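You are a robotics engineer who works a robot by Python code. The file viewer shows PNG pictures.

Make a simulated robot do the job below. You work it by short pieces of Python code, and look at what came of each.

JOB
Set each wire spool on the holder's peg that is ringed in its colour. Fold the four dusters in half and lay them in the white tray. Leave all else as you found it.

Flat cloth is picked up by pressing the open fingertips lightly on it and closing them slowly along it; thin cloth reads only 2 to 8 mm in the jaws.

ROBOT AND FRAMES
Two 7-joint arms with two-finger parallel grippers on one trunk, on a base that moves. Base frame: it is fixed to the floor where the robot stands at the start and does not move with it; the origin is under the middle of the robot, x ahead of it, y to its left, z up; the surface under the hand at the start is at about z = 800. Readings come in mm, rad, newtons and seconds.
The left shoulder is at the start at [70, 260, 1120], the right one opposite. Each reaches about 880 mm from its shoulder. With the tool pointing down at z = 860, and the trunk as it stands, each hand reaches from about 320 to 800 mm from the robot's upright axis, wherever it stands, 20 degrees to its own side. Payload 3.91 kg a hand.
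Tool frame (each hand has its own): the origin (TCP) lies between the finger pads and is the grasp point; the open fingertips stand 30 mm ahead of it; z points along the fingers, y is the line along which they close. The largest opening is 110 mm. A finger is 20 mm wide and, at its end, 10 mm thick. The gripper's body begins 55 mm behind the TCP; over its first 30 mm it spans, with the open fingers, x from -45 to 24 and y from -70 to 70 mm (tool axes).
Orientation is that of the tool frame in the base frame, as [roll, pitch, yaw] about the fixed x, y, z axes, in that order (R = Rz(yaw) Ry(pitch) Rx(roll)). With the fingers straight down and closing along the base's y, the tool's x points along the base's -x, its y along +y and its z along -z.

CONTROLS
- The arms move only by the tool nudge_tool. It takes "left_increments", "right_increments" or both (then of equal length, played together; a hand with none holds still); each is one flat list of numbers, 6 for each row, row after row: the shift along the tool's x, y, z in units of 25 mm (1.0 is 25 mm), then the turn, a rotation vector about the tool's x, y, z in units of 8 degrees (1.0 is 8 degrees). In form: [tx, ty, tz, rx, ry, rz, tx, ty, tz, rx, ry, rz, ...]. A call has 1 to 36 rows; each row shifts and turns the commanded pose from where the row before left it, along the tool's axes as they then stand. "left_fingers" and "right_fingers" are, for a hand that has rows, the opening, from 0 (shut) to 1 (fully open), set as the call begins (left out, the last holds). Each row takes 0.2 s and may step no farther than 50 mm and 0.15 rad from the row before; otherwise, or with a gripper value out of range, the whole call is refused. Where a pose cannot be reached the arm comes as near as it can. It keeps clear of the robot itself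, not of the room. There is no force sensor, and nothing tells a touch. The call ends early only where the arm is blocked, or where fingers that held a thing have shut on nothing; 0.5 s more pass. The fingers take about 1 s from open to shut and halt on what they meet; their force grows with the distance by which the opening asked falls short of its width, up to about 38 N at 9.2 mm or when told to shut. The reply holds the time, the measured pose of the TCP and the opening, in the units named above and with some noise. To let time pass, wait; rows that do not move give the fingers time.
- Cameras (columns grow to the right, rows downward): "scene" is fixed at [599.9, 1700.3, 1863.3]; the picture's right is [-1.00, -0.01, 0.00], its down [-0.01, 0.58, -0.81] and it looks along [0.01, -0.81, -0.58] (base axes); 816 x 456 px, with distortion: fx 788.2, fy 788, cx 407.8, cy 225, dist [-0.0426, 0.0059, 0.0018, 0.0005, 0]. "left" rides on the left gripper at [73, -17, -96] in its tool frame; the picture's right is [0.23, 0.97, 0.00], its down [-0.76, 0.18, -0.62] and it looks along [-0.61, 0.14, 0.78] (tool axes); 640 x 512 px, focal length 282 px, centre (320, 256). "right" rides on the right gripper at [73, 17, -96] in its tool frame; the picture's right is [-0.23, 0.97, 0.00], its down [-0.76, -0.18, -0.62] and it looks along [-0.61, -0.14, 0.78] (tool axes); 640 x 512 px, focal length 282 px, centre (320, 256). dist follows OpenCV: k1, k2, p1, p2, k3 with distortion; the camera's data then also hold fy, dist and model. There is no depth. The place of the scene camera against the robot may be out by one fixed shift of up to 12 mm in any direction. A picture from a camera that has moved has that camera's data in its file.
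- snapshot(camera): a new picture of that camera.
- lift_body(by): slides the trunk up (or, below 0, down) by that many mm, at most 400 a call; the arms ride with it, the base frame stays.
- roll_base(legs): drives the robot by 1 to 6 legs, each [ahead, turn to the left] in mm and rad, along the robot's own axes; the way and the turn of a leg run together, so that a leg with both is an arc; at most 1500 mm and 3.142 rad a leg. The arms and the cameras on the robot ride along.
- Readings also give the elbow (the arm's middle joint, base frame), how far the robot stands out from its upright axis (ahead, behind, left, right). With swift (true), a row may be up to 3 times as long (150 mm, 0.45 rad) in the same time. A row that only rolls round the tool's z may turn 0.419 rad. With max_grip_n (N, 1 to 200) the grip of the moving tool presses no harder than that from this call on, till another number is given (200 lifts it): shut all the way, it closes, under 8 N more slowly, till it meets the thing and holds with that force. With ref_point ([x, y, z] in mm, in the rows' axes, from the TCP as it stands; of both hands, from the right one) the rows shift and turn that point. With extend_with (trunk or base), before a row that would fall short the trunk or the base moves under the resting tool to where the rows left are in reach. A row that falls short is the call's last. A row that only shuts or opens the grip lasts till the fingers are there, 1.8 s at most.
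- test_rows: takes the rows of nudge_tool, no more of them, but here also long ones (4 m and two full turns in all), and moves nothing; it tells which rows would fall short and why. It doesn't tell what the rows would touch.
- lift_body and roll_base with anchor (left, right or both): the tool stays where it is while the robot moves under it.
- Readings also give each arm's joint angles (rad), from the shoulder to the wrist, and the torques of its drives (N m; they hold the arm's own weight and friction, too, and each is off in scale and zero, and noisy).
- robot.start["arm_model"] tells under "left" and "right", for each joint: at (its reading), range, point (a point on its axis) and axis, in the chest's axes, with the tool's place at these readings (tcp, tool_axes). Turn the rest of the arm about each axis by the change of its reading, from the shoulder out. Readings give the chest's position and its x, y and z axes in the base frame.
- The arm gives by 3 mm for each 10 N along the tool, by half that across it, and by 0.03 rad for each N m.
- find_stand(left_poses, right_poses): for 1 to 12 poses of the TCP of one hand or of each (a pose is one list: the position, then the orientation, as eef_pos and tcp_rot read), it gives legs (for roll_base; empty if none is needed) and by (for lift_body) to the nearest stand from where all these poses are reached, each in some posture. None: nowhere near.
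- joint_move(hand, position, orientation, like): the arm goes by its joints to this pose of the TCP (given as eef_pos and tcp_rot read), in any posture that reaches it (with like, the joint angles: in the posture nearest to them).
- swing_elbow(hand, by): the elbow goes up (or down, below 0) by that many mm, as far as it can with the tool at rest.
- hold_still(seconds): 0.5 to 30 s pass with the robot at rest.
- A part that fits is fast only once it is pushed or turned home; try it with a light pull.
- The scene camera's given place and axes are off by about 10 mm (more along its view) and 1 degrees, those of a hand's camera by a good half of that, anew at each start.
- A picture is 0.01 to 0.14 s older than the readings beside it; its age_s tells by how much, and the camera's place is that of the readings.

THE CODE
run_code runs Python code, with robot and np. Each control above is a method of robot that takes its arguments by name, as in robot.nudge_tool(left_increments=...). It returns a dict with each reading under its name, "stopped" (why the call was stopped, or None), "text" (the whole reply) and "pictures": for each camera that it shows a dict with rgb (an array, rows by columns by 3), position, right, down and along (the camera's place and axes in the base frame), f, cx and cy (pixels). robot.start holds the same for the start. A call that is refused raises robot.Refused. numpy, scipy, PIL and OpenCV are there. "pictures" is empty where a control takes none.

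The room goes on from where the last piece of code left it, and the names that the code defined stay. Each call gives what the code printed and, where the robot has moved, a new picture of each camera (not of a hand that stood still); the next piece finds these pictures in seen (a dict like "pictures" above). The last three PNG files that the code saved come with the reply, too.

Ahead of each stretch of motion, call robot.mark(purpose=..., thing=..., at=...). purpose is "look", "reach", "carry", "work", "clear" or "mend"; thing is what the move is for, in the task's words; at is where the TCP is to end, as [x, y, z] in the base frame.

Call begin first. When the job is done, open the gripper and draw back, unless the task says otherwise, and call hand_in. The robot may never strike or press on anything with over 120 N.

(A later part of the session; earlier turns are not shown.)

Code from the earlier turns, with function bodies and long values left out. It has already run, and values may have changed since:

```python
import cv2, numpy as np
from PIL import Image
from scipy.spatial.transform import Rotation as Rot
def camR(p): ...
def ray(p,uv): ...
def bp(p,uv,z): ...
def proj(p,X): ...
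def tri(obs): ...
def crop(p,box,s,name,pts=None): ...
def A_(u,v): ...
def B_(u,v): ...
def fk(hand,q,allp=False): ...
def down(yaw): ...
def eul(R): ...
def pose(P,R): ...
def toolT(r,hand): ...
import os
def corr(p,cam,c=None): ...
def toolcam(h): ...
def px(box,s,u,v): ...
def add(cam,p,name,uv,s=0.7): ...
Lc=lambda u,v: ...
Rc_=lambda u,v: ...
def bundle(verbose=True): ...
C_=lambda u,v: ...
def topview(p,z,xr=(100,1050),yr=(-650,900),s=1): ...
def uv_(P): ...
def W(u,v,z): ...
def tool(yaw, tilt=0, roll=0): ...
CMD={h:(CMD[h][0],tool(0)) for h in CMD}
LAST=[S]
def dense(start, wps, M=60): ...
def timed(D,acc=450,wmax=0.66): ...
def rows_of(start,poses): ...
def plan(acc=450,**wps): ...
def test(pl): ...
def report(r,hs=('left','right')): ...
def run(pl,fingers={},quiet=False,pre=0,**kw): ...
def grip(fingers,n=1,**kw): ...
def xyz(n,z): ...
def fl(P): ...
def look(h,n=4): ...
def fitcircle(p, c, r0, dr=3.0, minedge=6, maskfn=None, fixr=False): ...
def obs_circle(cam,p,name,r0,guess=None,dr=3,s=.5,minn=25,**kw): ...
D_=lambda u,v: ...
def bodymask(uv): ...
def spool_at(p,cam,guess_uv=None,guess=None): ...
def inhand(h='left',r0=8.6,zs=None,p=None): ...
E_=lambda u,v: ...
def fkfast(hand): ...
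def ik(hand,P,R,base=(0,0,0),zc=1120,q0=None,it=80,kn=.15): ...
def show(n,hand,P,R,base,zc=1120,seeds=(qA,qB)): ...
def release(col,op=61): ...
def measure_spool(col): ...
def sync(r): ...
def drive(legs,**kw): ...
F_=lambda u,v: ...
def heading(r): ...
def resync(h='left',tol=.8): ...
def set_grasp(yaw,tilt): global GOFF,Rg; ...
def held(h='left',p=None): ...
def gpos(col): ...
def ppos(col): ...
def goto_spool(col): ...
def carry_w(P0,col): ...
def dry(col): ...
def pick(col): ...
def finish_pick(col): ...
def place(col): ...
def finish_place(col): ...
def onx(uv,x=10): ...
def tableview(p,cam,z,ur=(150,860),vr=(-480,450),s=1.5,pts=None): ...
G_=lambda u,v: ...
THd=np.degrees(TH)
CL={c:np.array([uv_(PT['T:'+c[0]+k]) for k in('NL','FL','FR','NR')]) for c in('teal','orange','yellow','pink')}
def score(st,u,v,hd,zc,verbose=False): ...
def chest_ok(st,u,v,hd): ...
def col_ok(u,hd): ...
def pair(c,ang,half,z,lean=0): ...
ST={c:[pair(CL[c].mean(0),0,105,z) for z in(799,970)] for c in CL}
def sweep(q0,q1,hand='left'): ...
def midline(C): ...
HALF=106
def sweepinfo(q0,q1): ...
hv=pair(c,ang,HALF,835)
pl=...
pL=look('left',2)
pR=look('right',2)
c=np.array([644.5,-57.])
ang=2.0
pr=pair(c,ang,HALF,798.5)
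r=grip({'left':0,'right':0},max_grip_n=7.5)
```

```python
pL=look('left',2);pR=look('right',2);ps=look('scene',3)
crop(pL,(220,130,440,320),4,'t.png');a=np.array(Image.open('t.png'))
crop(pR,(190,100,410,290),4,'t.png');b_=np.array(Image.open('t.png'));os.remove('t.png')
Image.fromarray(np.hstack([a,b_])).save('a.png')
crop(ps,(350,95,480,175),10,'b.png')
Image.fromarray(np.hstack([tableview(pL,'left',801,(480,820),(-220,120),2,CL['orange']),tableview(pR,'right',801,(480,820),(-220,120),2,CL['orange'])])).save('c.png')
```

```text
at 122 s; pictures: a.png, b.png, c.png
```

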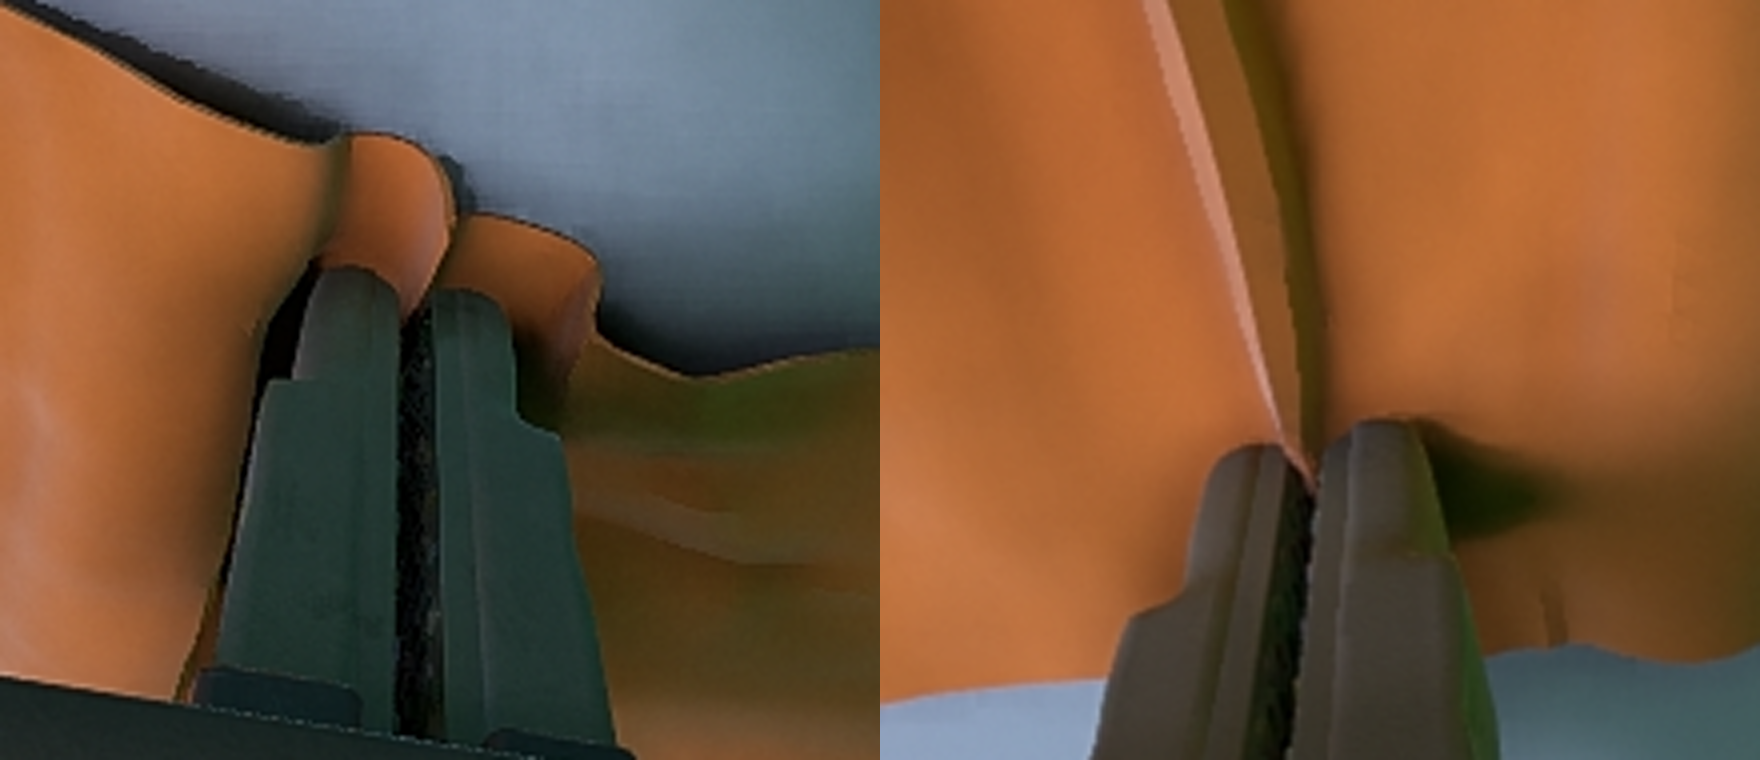

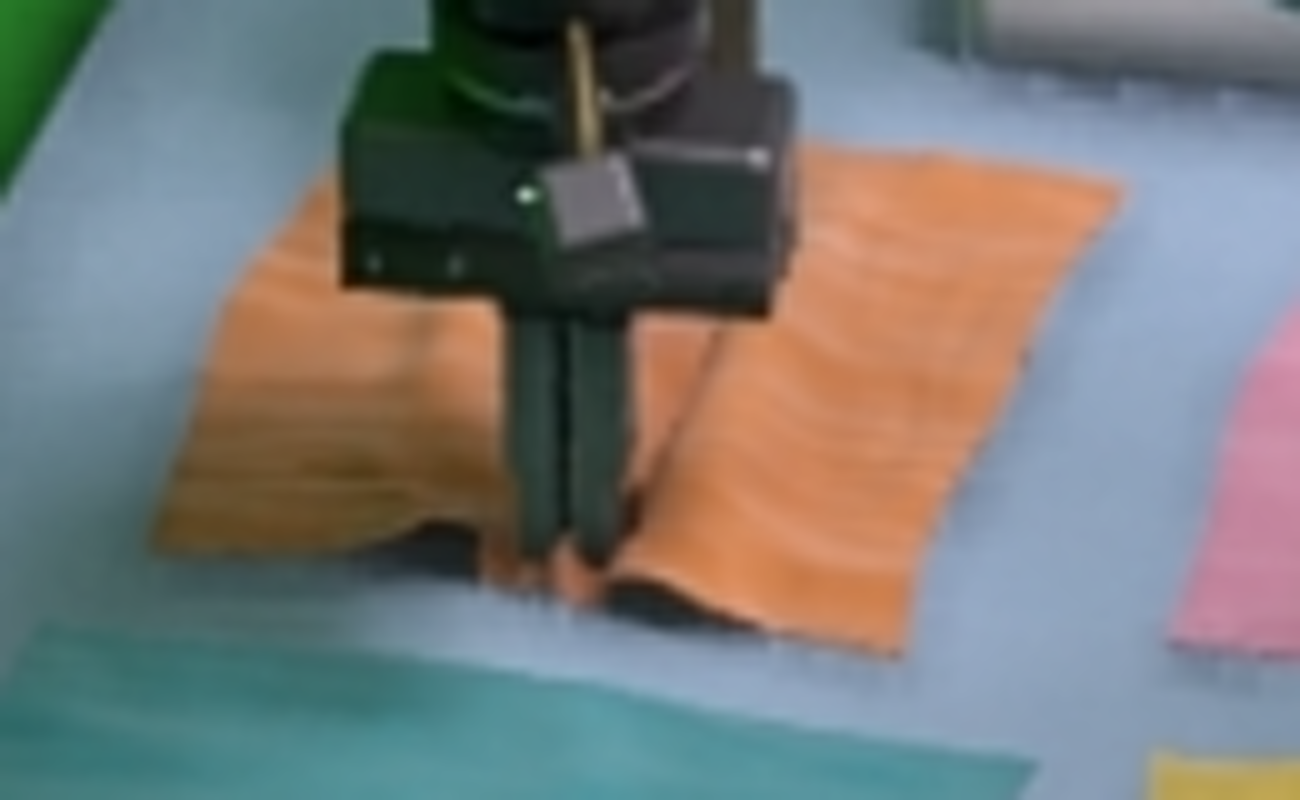

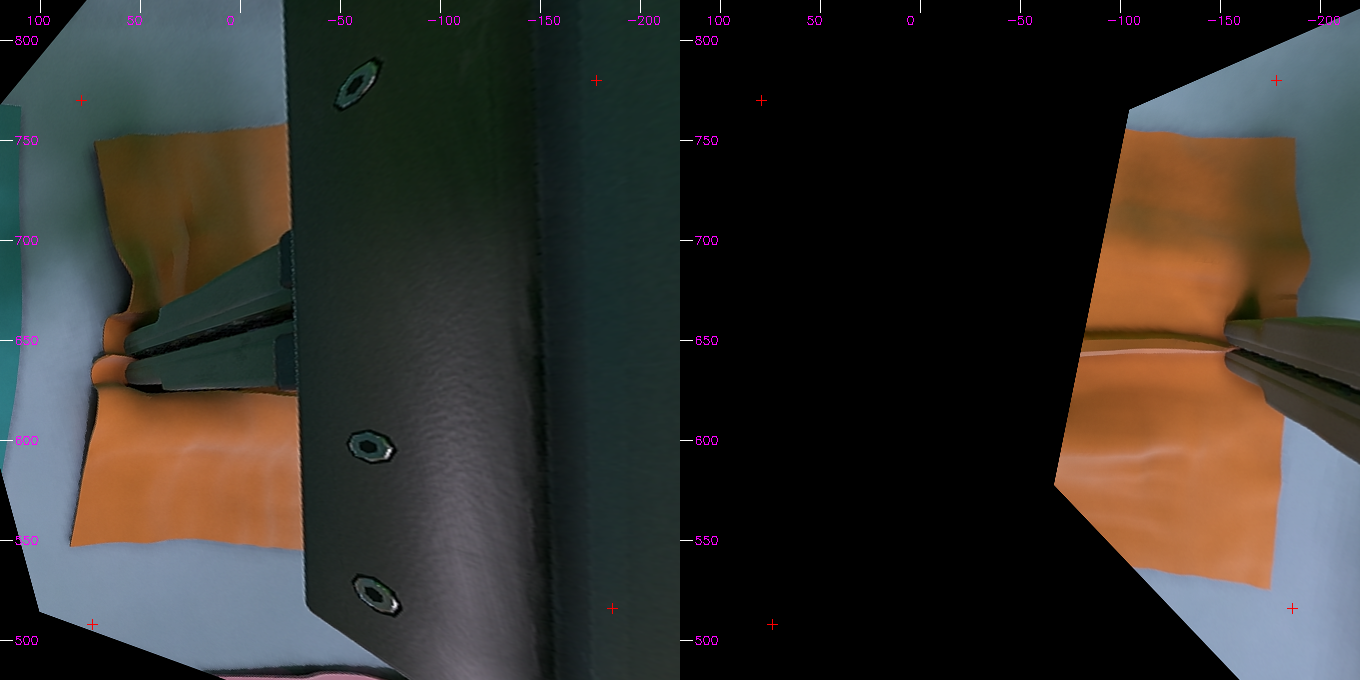

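```python
up=pair(c,ang,HALF,985)
robot.mark(purpose='work',thing='orange duster',at=fl(up['left'][0]))
r=run(plan(acc=250,**{h:[(pr[h][0]+[0,0,25],pr[h][1],0,50),(*up[h],0,130)] for h in up}),max_grip_n=20,pre=1)
ps=look('scene',3);crop(ps,(320,30,520,190),7,'a.png')
```

```text
left [ 639.2  -71.9 1014.9] err [ 0.5 -0.5 -0.1] rot [-0.  -0.2 -0.1] w 2.2 q [2.147, 0.061, -1.983, 1.522, -1.229, 0.59, 1.724] elb [597.0, 171.0, 1317.0]
right [ 606.6 -280.9 1014.9] err [ 0.2  0.1 -0.1] rot [ 0.1 -0.1 -0.2] w 2.5 q [2.149, 0.178, -2.154, 1.384, -1.22, 0.641, -2.271] elb [363.0, -334.0, 1312.0]
t 125.6 stopped None chest [132.1, 105.6, 1120.4] [130.6, 105.4, -0.433]
at 126 s; pictures: scene, right, left, a.png
```

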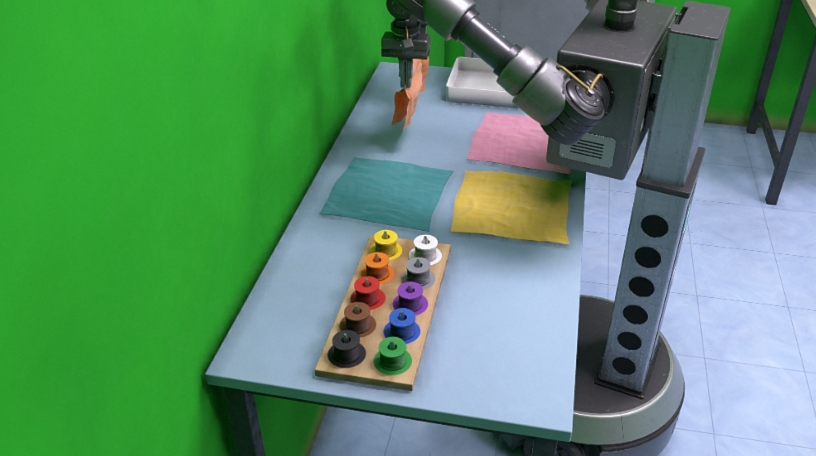

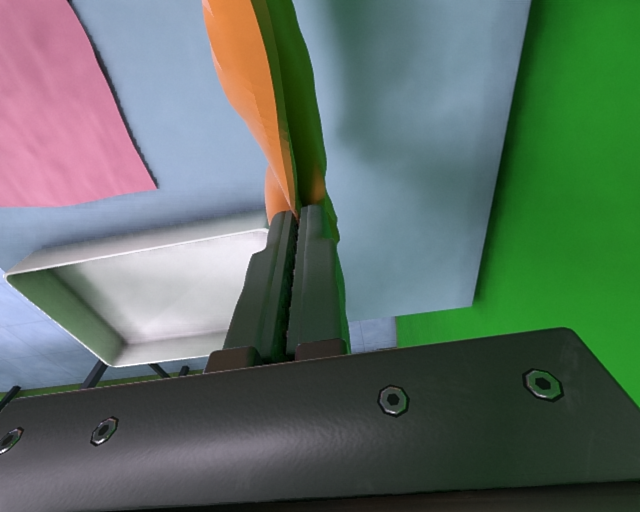

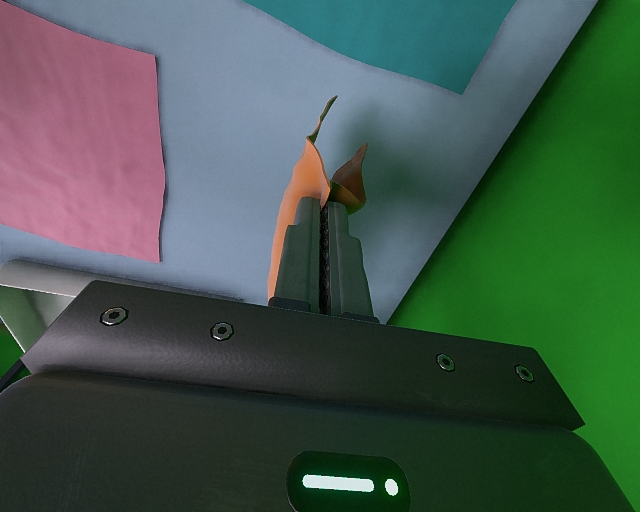

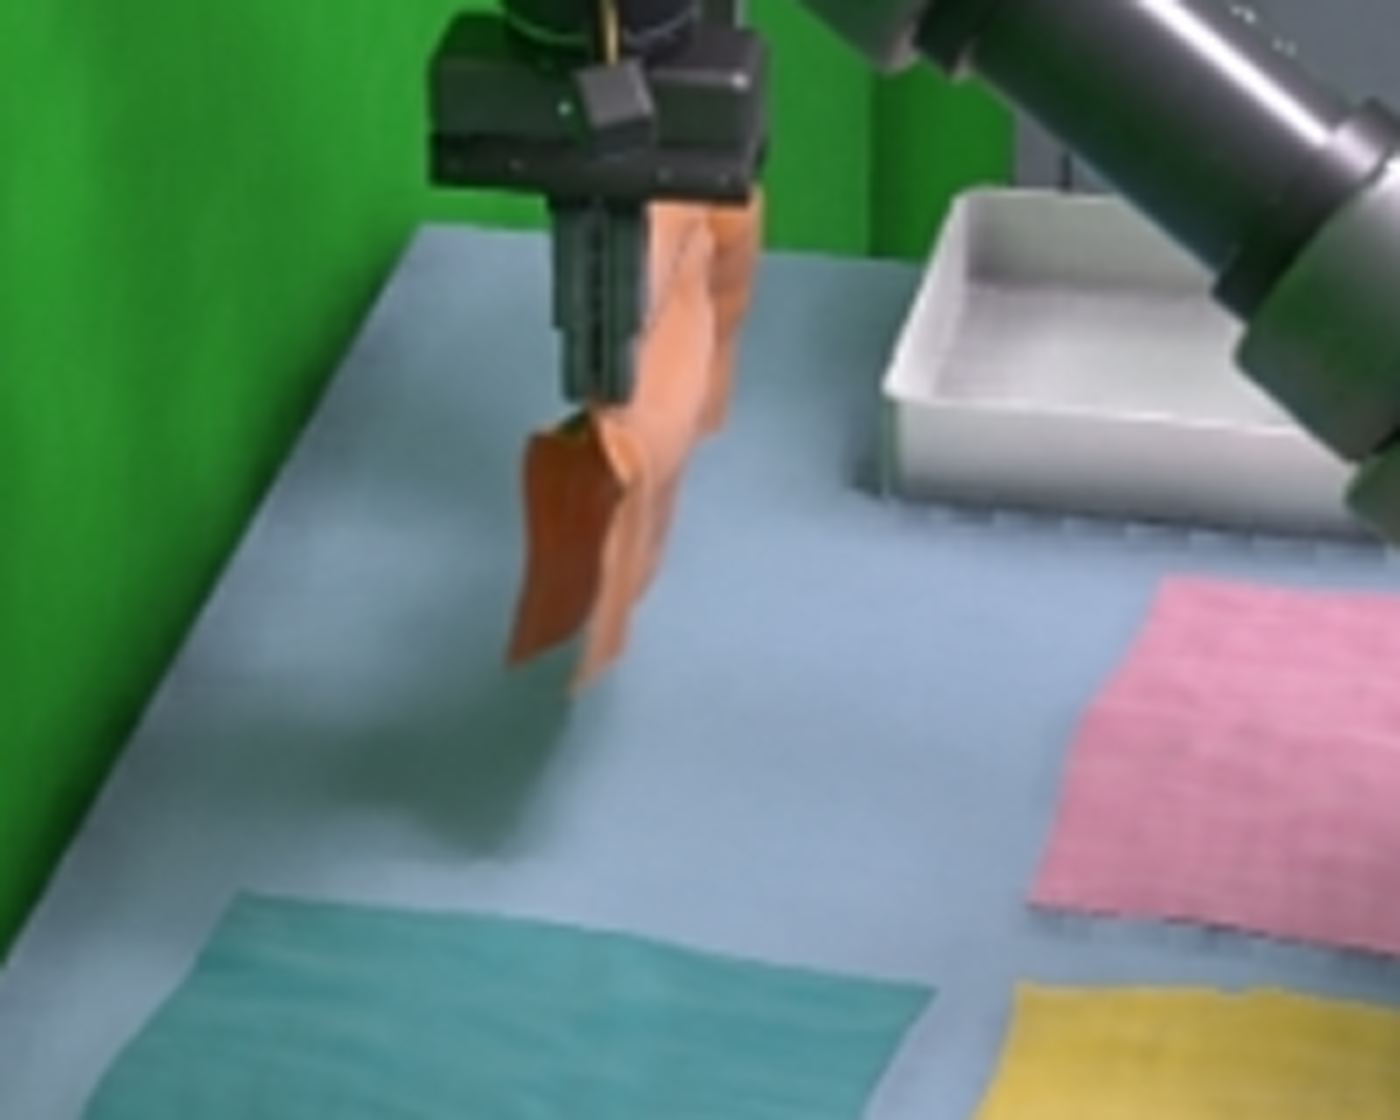

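```python
pL=look('left',1);qL=corr(pL,'left');qs=corr(ps,'scene')
Z_=lambda u,v:px((320,30),7,u,v)
for n,a,b in(('near',(336,96),Z_(574,694)),('far',(367,143),Z_(507,668))):
    X,e=tri([(qL,a),(qs,b)]);print(n,uv_(X),X[2],e)
print(uv_(CMD['left'][0]),uv_(CMD['right'][0]))
for n,u,v,hd in(('tray',109,128,-52),('tray',109,128,-55),('tray',109,128,-58)):
    print(hd,round(score(ST[n],u,v,hd,1120,True),2),round(col_ok(u,hd)))
```

```text
near [644.2  89.5] 883.7008892876757 [array([1.9, 0.2]), array([0.6, 0. ])]
far [677.1  62.5] 876.1453612589905 [array([-0.6, -0.1]), array([-0.2, -0. ])]
[640.8  48.9] [ 648.2 -162.9]
   left [1.99, -0.24, -2.28, 0.74, -1.03, 0.78, 0.49] 0 0.16 [ 449. -191. 1247.]
   right [2.23, 0.23, -2.18, 1.76, -1.15, 0.37, -1.06] 0 0.32 [  15. -377. 1336.]
   left [1.87, -0.05, -1.99, 1.01, -1.05, 0.34, 0.52] 0 0.35 [ 517. -183. 1219.]
   right [2.14, 0.19, -2.19, 1.85, -1.15, 0.16, -0.92] 0 0.31 [  40. -389. 1306.]
   left [1.68, 0.33, -1.89, 1.71, -0.94, -0.22, 0.68] 0 0.52 [ 645. -121. 1150.]
   right [1.96, -0.13, -2.21, 2.05, -1.2, -0.11, -0.39] 0 0.27 [ 158. -355. 1243.]
-52 0.14 23
   left [1.99, -0.13, -2.19, 0.85, -1.1, 0.67, 0.49] 0 0.27 [ 471. -198. 1256.]
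   right [2.22, 0.17, -2.17, 1.69, -1.14, 0.39, -1.09] 0 0.32 [  16. -365. 1333.]
   left [1.88, 0.04, -1.98, 1.12, -1.05, 0.3, 0.56] 0 0.42 [ 534. -190. 1224.]
   right [2.12, 0.13, -2.17, 1.79, -1.15, 0.17, -0.96] 0 0.32 [  37. -377. 1303.]
   left [1.68, 0.4, -1.9, 1.77, -0.95, -0.25, 0.72] 0 0.52 [ 653. -130. 1151.]
   right [1.95, -0.17, -2.19, 2.0, -1.2, -0.1, -0.45] 0 0.23 [ 146. -348. 1239.]
-55 0.2 18
   left [2.01, -0.03, -2.14, 0.97, -1.11, 0.59, 0.53] 0 0.35 [ 492. -204. 1264.]
   right [2.2, 0.1, -2.15, 1.62, -1.14, 0.41, -1.13] 0 0.33 [  17. -353. 1330.]
   left [1.89, 0.13, -1.98, 1.21, -1.05, 0.26, 0.61] 0 0.41 [ 548. -197. 1228.]
   right [2.11, 0.07, -2.16, 1.72, -1.14, 0.19, -1.0] 0 0.32 [  35. -366. 1299.]
   left [1.69, 0.47, -1.9, 1.83, -0.96, -0.27, 0.75] 0 0.51 [ 660. -139. 1152.]
   right [1.94, -0.21, -2.17, 1.94, -1.21, -0.1, -0.51] 0 0.19 [ 135. -340. 1235.]
-58 0.19 12
at 127 s; pictures: none, as the robot has not moved
```

```python
def turn(dg=None,legs=None):
    r0=LAST[0]; old={h:CMD[h] for h in CMD}
    c0=np.array(r0['chest position']);h0=heading(r0)
    r=robot.roll_base(legs=[[0.,float(np.radians(dg))]] if legs is None else [[float(a),float(b)] for a,b in legs]); LAST[0]=r
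    Rz=Rot.from_euler('z',heading(r)-h0,degrees=True).as_matrix(); d=np.array(r['chest position'])-c0; d[2]=0
    for h in CMD:
        P=Rz@(old[h][0]-c0)+c0+d; Pm=toolT(r,h)[0]
        CMD[h]=(np.r_[(P[:2]+Pm[:2])/2,P[2]],Rz@old[h][1])
    report(r); print('base',uv_(np.array(r['robot x, y, heading'])),'heading(table)',round(heading(r)-THd,1))
    if r['stopped']: print(r['text']); raise RuntimeError('stopped')
    return r
def pairstate():
    tl=CMD['left'][0]+30*CMD['left'][1][:,2];tr=CMD['right'][0]+30*CMD['right'][1][:,2]
    l=uv_(tl-tr); return uv_((tl+tr)/2),np.degrees(np.arctan2(-l[0],l[1])),np.linalg.norm(l)/2,(tl[2]+tr[2])/2
def pairplan(keys,acc=300,M=40):
    # keys: rows (u,v,z,ang,lean,half,speed); smooth monotone spline through them, from the present pair pose
    from scipy.interpolate import PchipInterpolator
    c0,a0,h0,z0=pairstate(); lean0=np.degrees(np.arccos(np.clip(-CMD['left'][1][2,2],-1,1)))
    K=np.array([[c0[0],c0[1],z0,a0,lean0,h0,keys[0][6]]]+[list(k) for k in keys],float)
    d=np.r_[0,np.cumsum(np.linalg.norm(np.diff(K[:,:3],axis=0),axis=1)+1.8*np.abs(np.diff(K[:,3]))+np.abs(np.diff(K[:,4]))*.5+1e-3)]
    s=np.linspace(0,d[-1],M*len(keys)+1); X=PchipInterpolator(d,K[:,:6])(s); V=np.interp(s,d,K[:,6])
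    prs=[pair(x[:2],x[3],x[5],x[2],x[4]) for x in X]; D={}
    for h in('left','right'):
        P=np.array([p[h][0] for p in prs]);R=Rot.from_matrix(np.array([p[h][1] for p in prs]))
        f=np.clip(1-s/s[-1]*2,0,1)[:,None]
        P=P+f*(CMD[h][0]-P[0]); R=Rot.from_rotvec(f*(Rot.from_matrix(CMD[h][1])*R[0].inv()).as_rotvec())*R
        D[h]=(P,R,V)
    return timed(D,acc)
robot.mark(purpose='carry',thing='orange duster',at=fl(pair((420,-305),-90,HALF,814,28)['left'][0]))
r=turn(-41)
print(pairstate())
k1=[(420,-420,975,-90,8,HALF,130),(420,-421,930,-90,12,HALF,90)]
k2=[(420,-411,910,-90,15,HALF,70),(420,-380,886,-90,20,HALF,80),(420,-338,846,-90,26,HALF,80),(420,-305,814,-90,28,HALF,60)]
pl=pairplan(k1+k2);print(len(pl['left']),test(pl))
```

```text
left [ 396.7 -361.6 1014.7] err [-0.1 -0.2 -0.3] rot [-0.2 -0.1 -0. ] w 2.2 q [2.147, 0.061, -1.981, 1.524, -1.23, 0.588, 1.726] elb [525.0, -152.0, 1316.9]
right [ 234.5 -497.5 1015. ] err [-0.2  0.2  0. ] rot [-0.1 -0.2 -0.2] w 2.5 q [2.149, 0.182, -2.152, 1.388, -1.22, 0.639, -2.269] elb [16.0, -378.1, 1312.0]
t 129.3 stopped None chest [131.5, 105.2, 1120.4] [131.9, 104.3, -1.155]
base [110.1 127.1] heading(table) -55.2
(array([ 390.3, -363.1]), np.float64(-39.19265419529924), np.float64(105.90166679856306), np.float64(985.0))
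23 every row is in reach
at 129 s; pictures: scene, right, left
```

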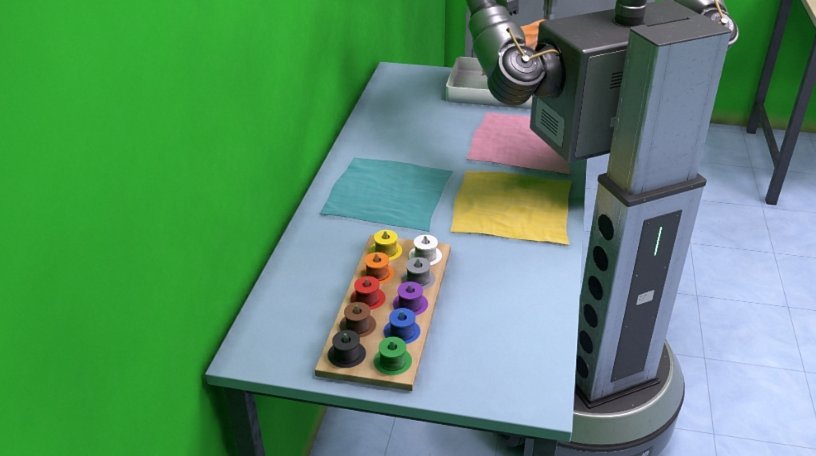

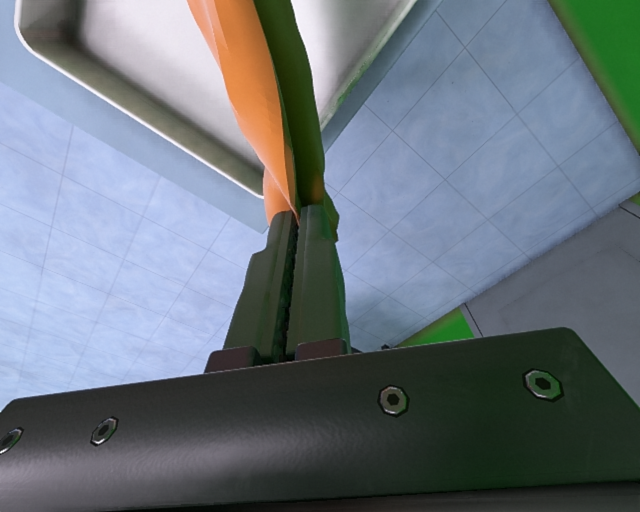

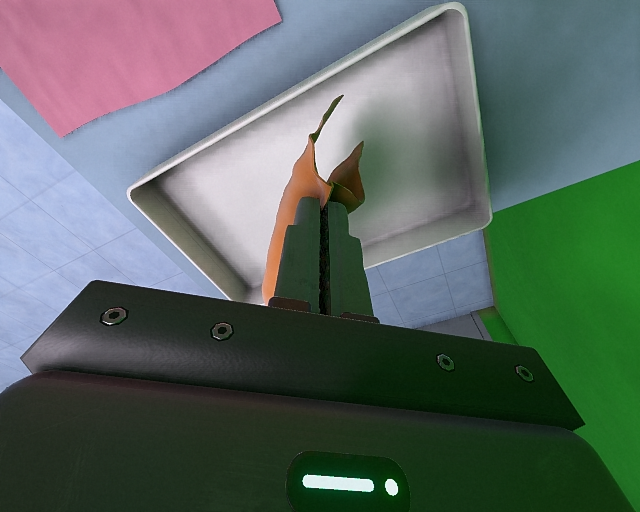

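```python
pL=look('left',2);pR=look('right',2);qL=corr(pL,'left');qR=corr(pR,'right')
print('L rim',[uv_(bp(qL,x,846)) for x in[(230,130),(400,24),(470,60),(487,190),(440,244),(380,265),(150,220),(220,290)]])
print('R rim',[uv_(bp(qR,x,846)) for x in[(60,74),(230,179),(390,36),(335,133)]])
k1=[(418,-402,972,-90,4,HALF,130),(418,-406,932,-90,8,HALF,90)]
r=run(pairplan(k1))
```

```text
L rim [array([ 388.9, -239.9]), array([ 545.4, -235.3]), array([ 588.1, -280.3]), array([ 588.2, -401.3]), array([ 531.6, -449.3]), array([ 458.4, -449.6]), array([ 251.7, -276.9]), array([ 251.3, -398.1])]
R rim [array([ 246.8, -265.7]), array([ 249.3, -405.1]), array([ 414.4, -446.7]), array([ 340.8, -457.1])]
left [ 439.5 -492.3  961.8] err [-0.4  0.2  0.1] rot [-0.  -0.2  0. ] w 2.2 q [1.977, -0.138, -2.292, 0.93, -1.0, 0.705, 0.585] elb [472.0, -202.0, 1249.0]
right [ 232.  -452.8  961.6] err [ 0.4  0.2 -0.1] rot [-0.1 -0.3 -0.1] w 2.5 q [2.093, 0.215, -2.068, 1.709, -1.197, 0.328, -1.091] elb [9.0, -390.0, 1295.0]
t 132.2 stopped None chest [131.8, 105.5, 1120.2] [131.9, 104.3, -1.155]
at 132 s; pictures: scene, right, left
```

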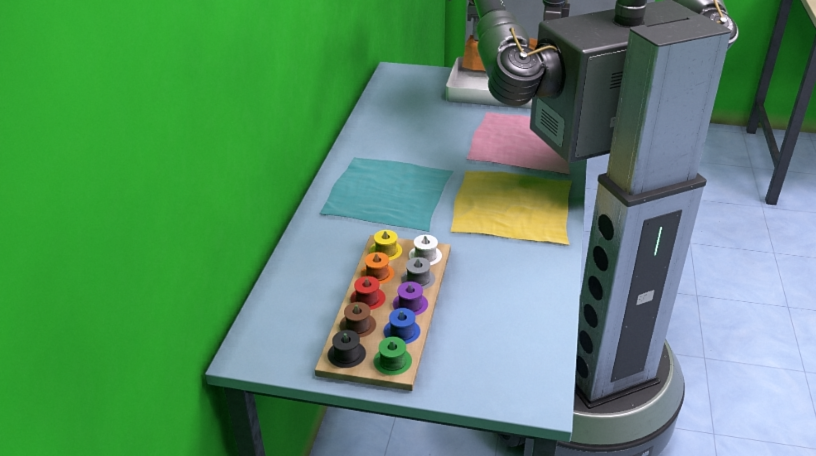

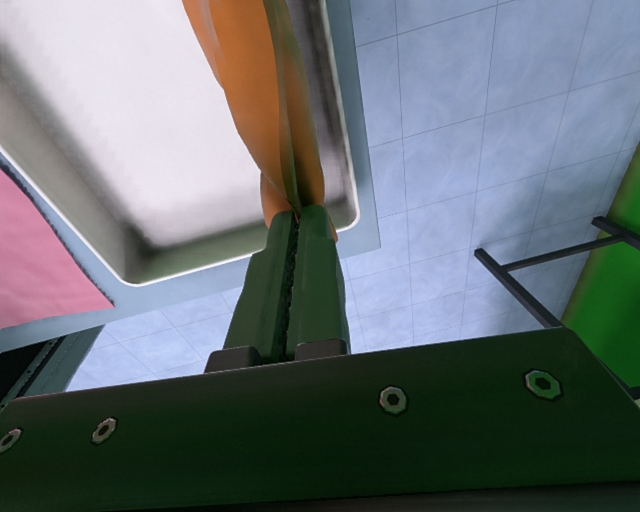

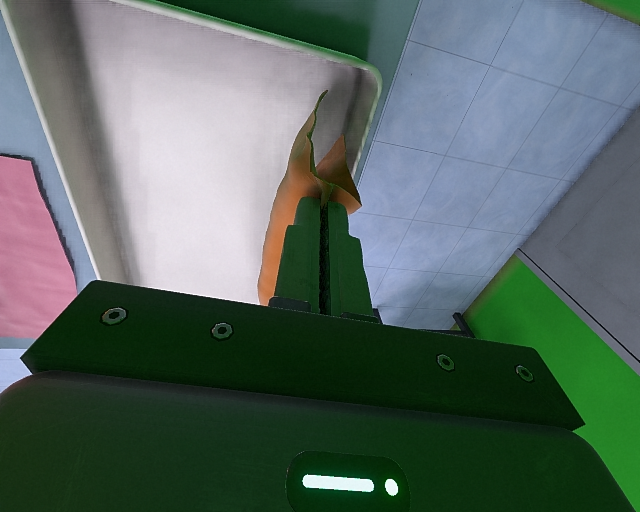

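```python
k2=[(418,-399,910,-90,12,HALF,60),(418,-372,884,-90,17,HALF,70),(418,-332,845,-90,22,HALF,70),(418,-298,814,-90,24,HALF,50)]
r=run(pairplan(k2))
```

```text
left [ 461.7 -379.1  841. ] err [ 0.2 -0.6 -0.4] rot [ 0.2 -0.1 -0. ] w 2.2 q [1.843, 0.33, -2.159, 1.808, -0.752, -0.171, 0.827] elb [633.0, -139.0, 1203.0]
right [ 254.5 -338.7  840.5] err [ 1.3  0.3 -0.9] rot [-0.3 -0.1  0. ] w 2.5 q [1.908, -0.141, -2.122, 2.011, -1.276, -0.122, -0.445] elb [140.0, -356.0, 1228.0]
t 136.4 stopped None chest [132.0, 105.6, 1120.6] [131.9, 104.3, -1.155]
at 136 s; pictures: scene, right, left
```

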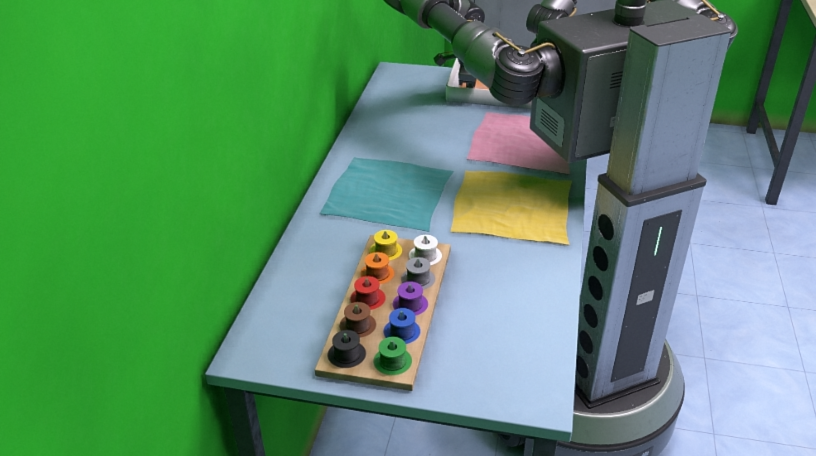

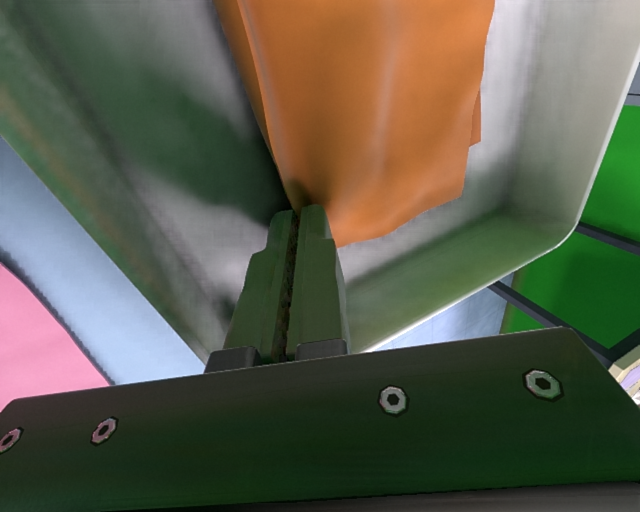

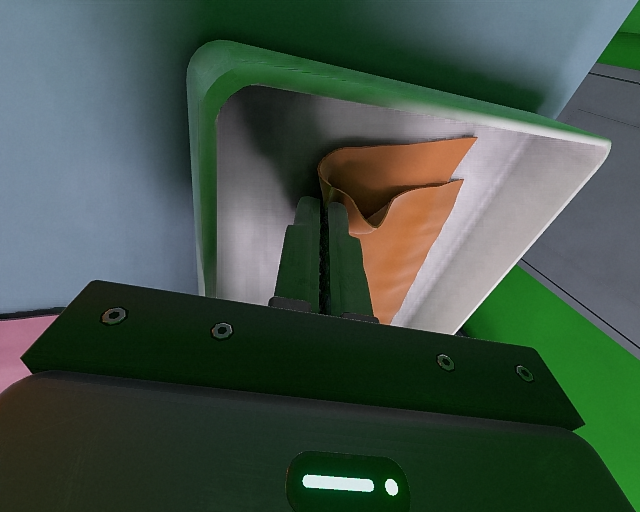

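```python
def trayviews(z=806,name='a.png',s=2.4):
    pL=look('left',2);pR=look('right',2)
    pts=[(250,-243),(591,-243),(591,-449),(250,-449)]
    Image.fromarray(np.hstack([tableview(pL,'left',z,(230,610),(-470,-220),s,pts),tableview(pR,'right',z,(230,610),(-470,-220),s,pts)])).save(name)
    return pL,pR
pL,pR=trayviews()
qL=corr(pL,'left');qR=corr(pR,'right')
print('L bottom',uv_(bp(qL,(477,137),805)),'top',uv_(bp(qL,(463,179),808)))
print('R bottom',uv_(bp(qR,(481,142),805)),'top',uv_(bp(qR,(462,196),808)))
crop(pL,(280,110,500,270),6,'b.png')
```

```text
L bottom [ 571.8 -394.7] top [ 546.7 -399.1]
R bottom [ 312.7 -413. ] top [ 285.1 -398.8]
at 136 s; pictures: a.png, b.png
```

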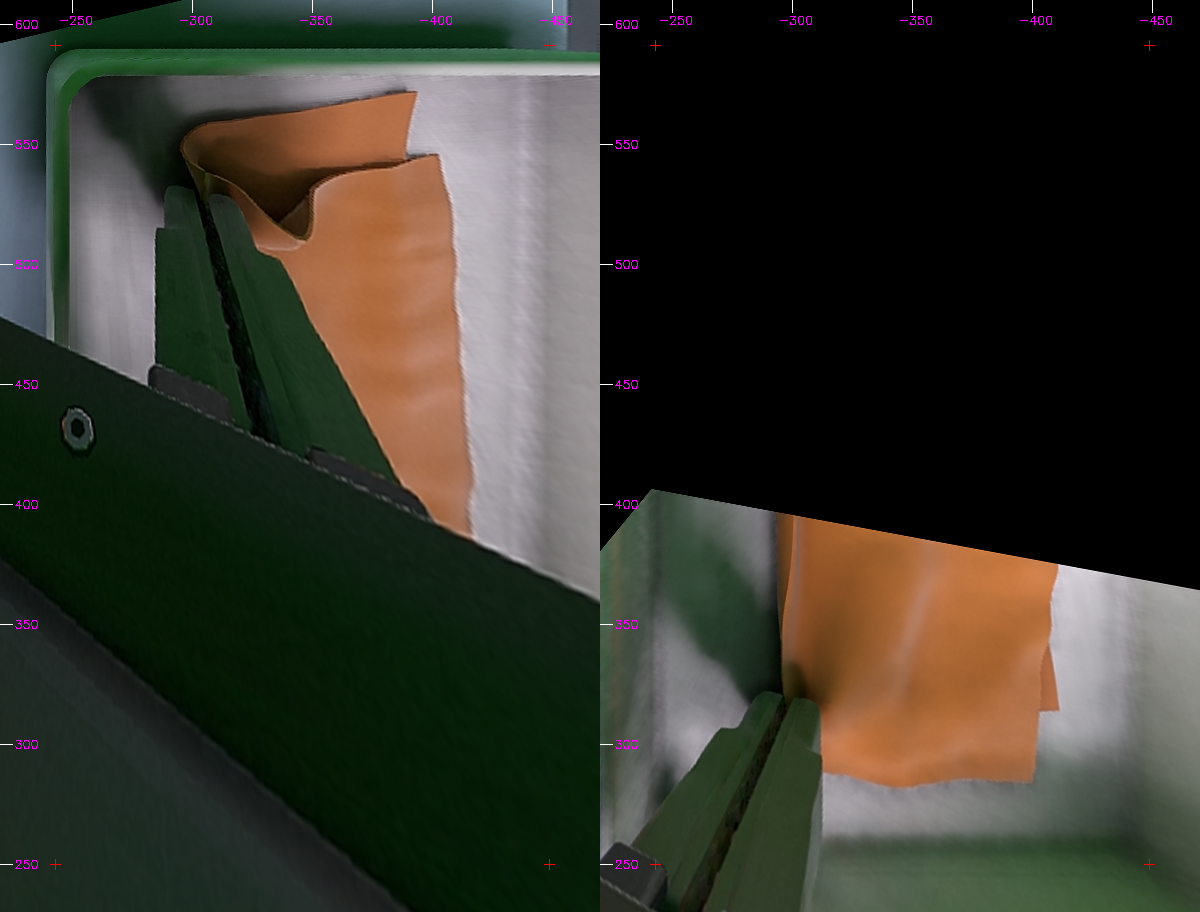

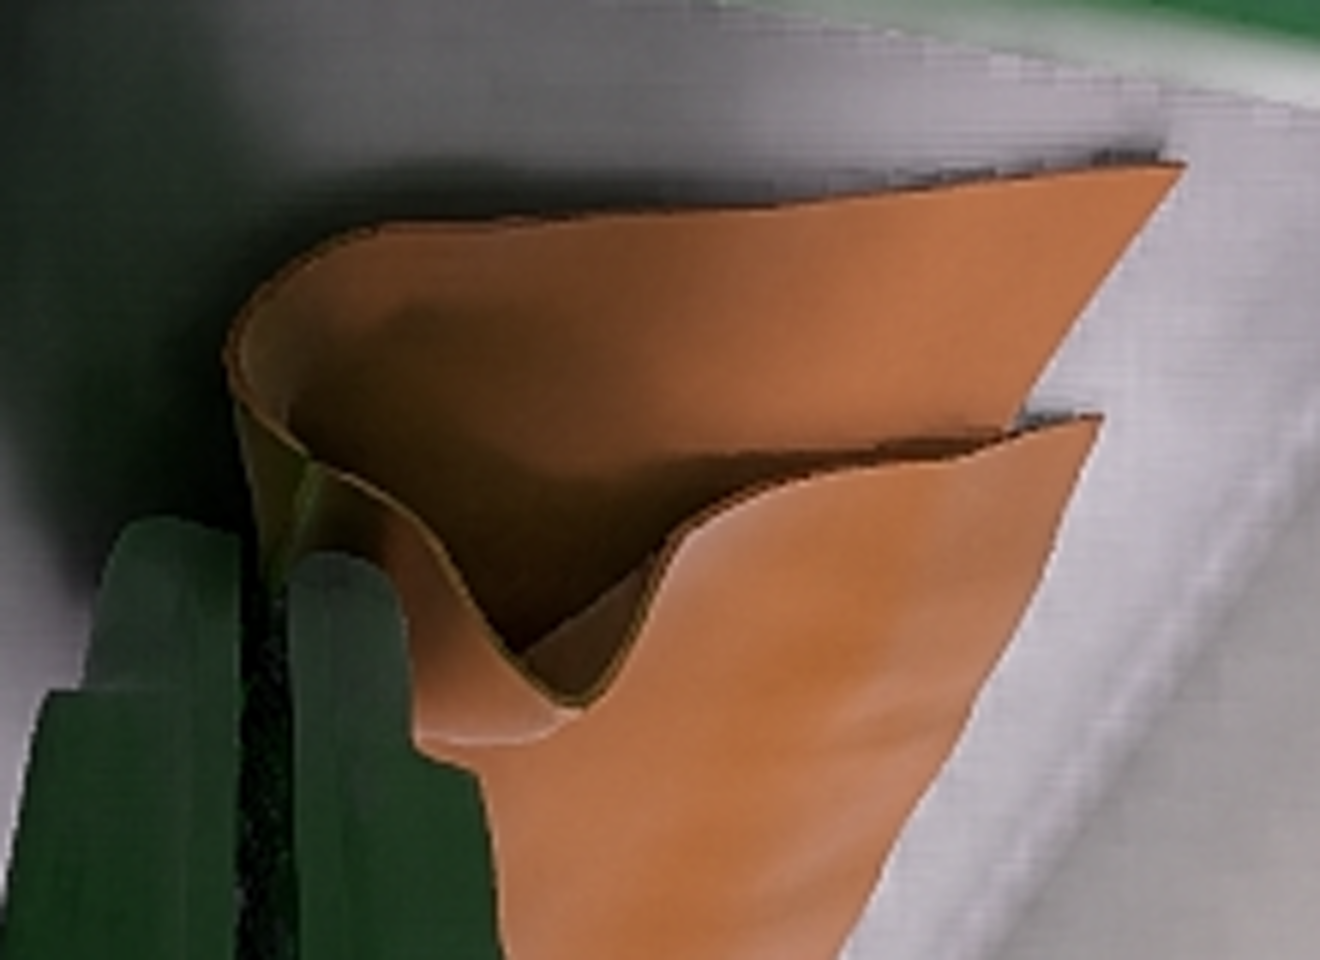

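```python
robot.mark(purpose='clear',thing='orange duster',at=fl(pair((418,-290),-90,HALF,930,0)['left'][0]))
grip({'left':20,'right':20},quiet=True)
r=run(pairplan([(418,-288,840,-90,22,HALF,70),(418,-285,930,-90,0,HALF,150)]))
pL,pR=trayviews()
```

```text
left [ 461.2 -378.2  960.4] err [-0.4 -0.5  0.4] rot [-0.3 -0.1 -0.1] w 20.2 q [2.084, 0.115, -2.164, 1.48, -1.084, 0.55, 0.74] elb [552.0, -154.0, 1292.0]
right [ 253.7 -338.4  960. ] err [ 0.3 -0.2  0. ] rot [-0.1 -0.3  0.2] w 20.5 q [2.11, 0.164, -1.951, 1.946, -1.108, 0.391, -0.764] elb [27.0, -379.1, 1305.0]
t 139.3 stopped None chest [131.6, 105.6, 1120.4] [131.9, 104.3, -1.155]
at 139 s; pictures: scene, right, left, a.png
```

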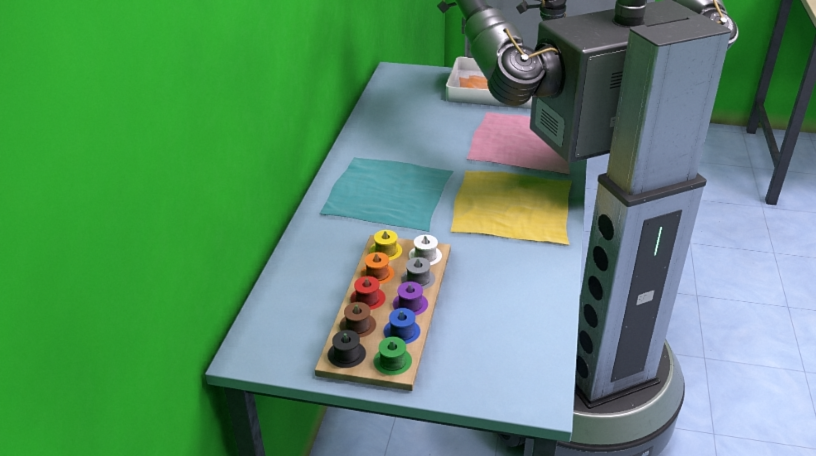

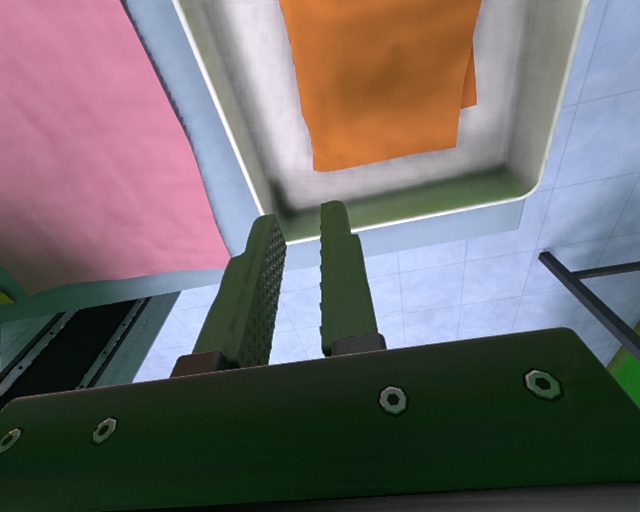

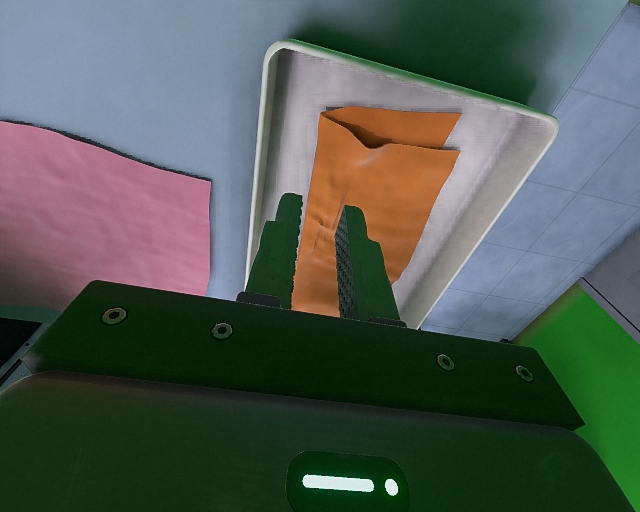

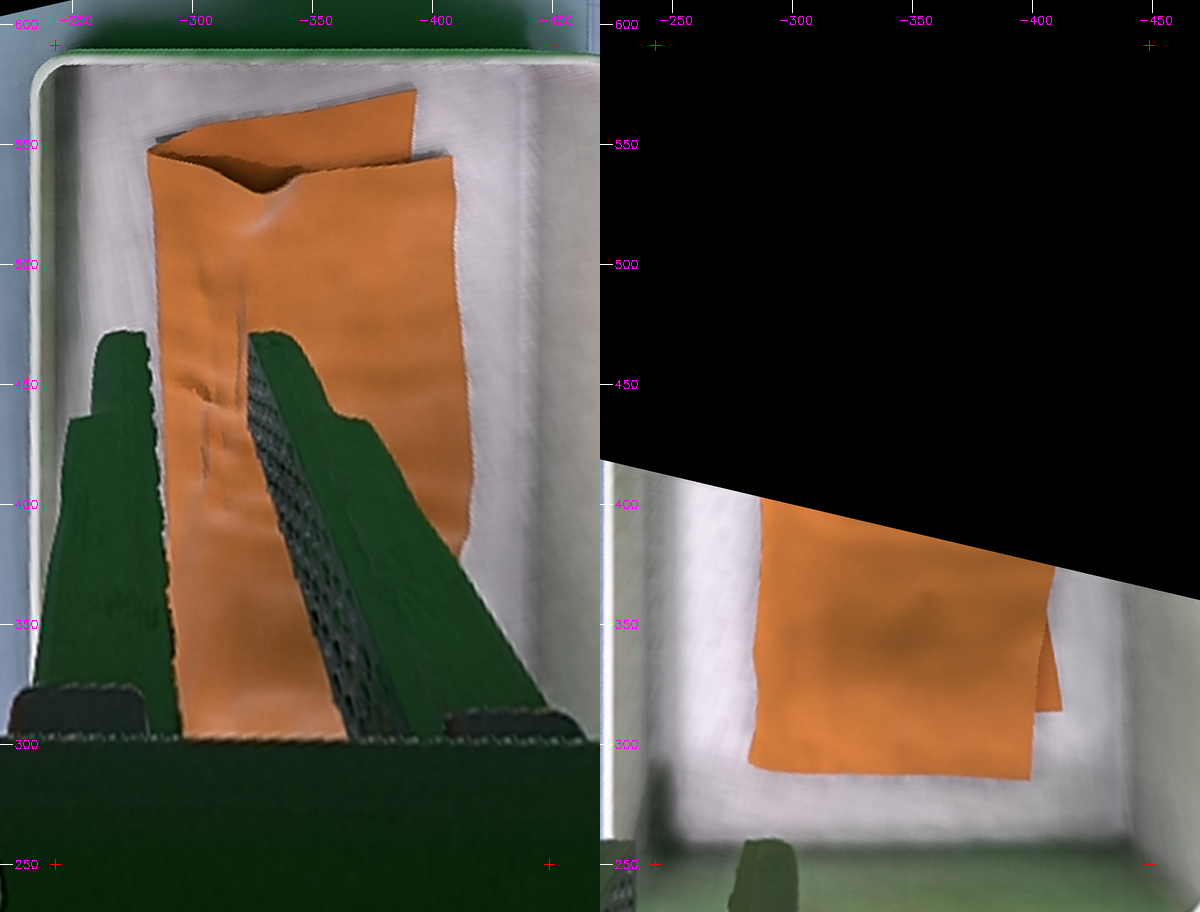

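```python
robot.mark(purpose='mend',thing='orange duster',at=fl(pair((448,-387),-85,HALF,806,0)['left'][0]))
r=run(pairplan([(421,-368,860,-90,0,HALF,160),(422,-378,822,-90,0,HALF,70),(422,-378,805.5,-90,0,HALF,30)]))
pL,pR=trayviews(808)
```

```text
left [ 448.1 -469.8  836.7] err [-0.1  0.1  1.2] rot [-0.5 -0.  -0.1] w 20.2 q [1.716, -0.173, -2.264, 0.771, -1.122, 0.597, 0.428] elb [467.0, -224.0, 1155.0]
right [ 240.7 -430.3  836.8] err [0.8 0.  1.3] rot [-0.1 -0.3  0. ] w 20.5 q [1.873, 0.188, -2.175, 1.674, -0.998, 0.237, -1.07] elb [30.0, -416.0, 1216.0]
t 141.4 stopped None chest [131.6, 106.2, 1121.0] [131.9, 104.3, -1.155]
at 141 s; pictures: scene, right, left, a.png
```

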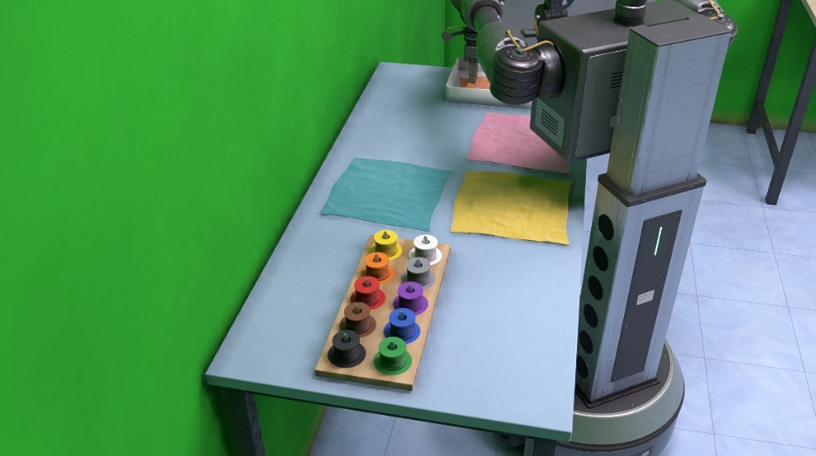

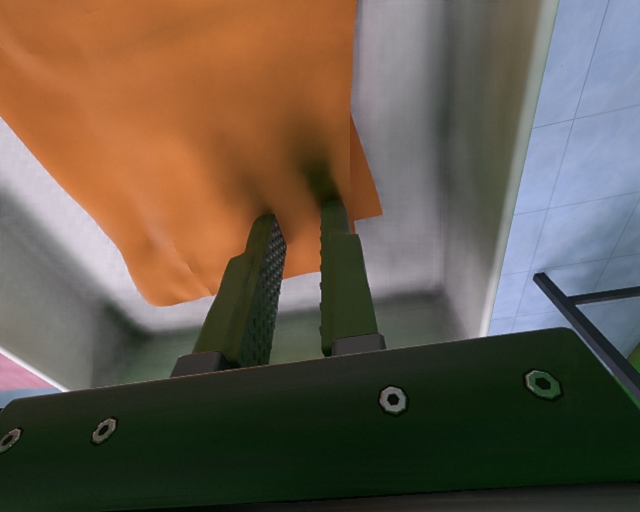

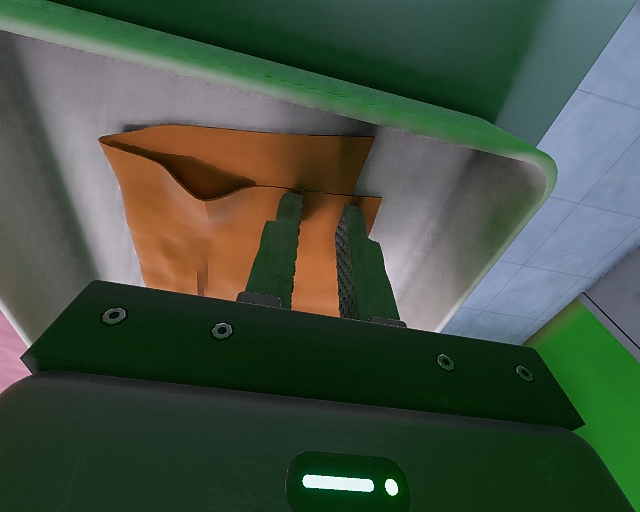

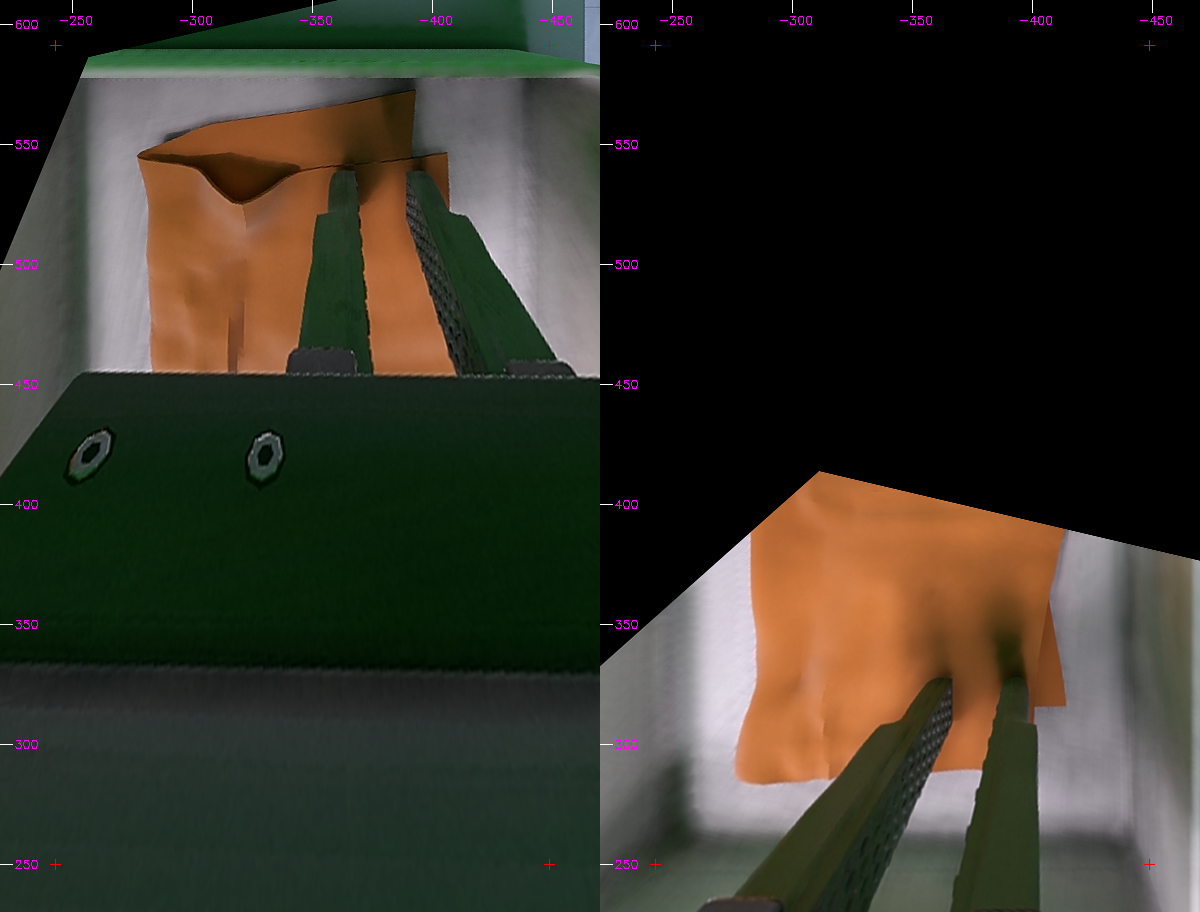

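```python
print(test(pairplan([(448,-387,805.5,-85,0,HALF,25)])))
r=run(pairplan([(434,-382,805.5,-87.7,0,HALF,25)]))
pL,pR=trayviews(807)
```

```text
every row is in reach
left [ 460.  -472.1  836.8] err [ 0.  -0.3  1.3] rot [-0.2  0.  -0.1] w 20.2 q [1.705, -0.178, -2.292, 0.717, -1.126, 0.635, 0.426] elb [465.0, -225.0, 1150.0]
right [ 250.8 -440.2  836.9] err [0.5 0.5 1.4] rot [-0.2 -0.3 -0.3] w 20.5 q [1.868, 0.162, -2.183, 1.609, -0.993, 0.267, -1.134] elb [39.0, -413.0, 1214.0]
t 142.6 stopped None chest [131.7, 106.1, 1120.9] [131.9, 104.3, -1.155]
at 143 s; pictures: scene, right, left, a.png
```

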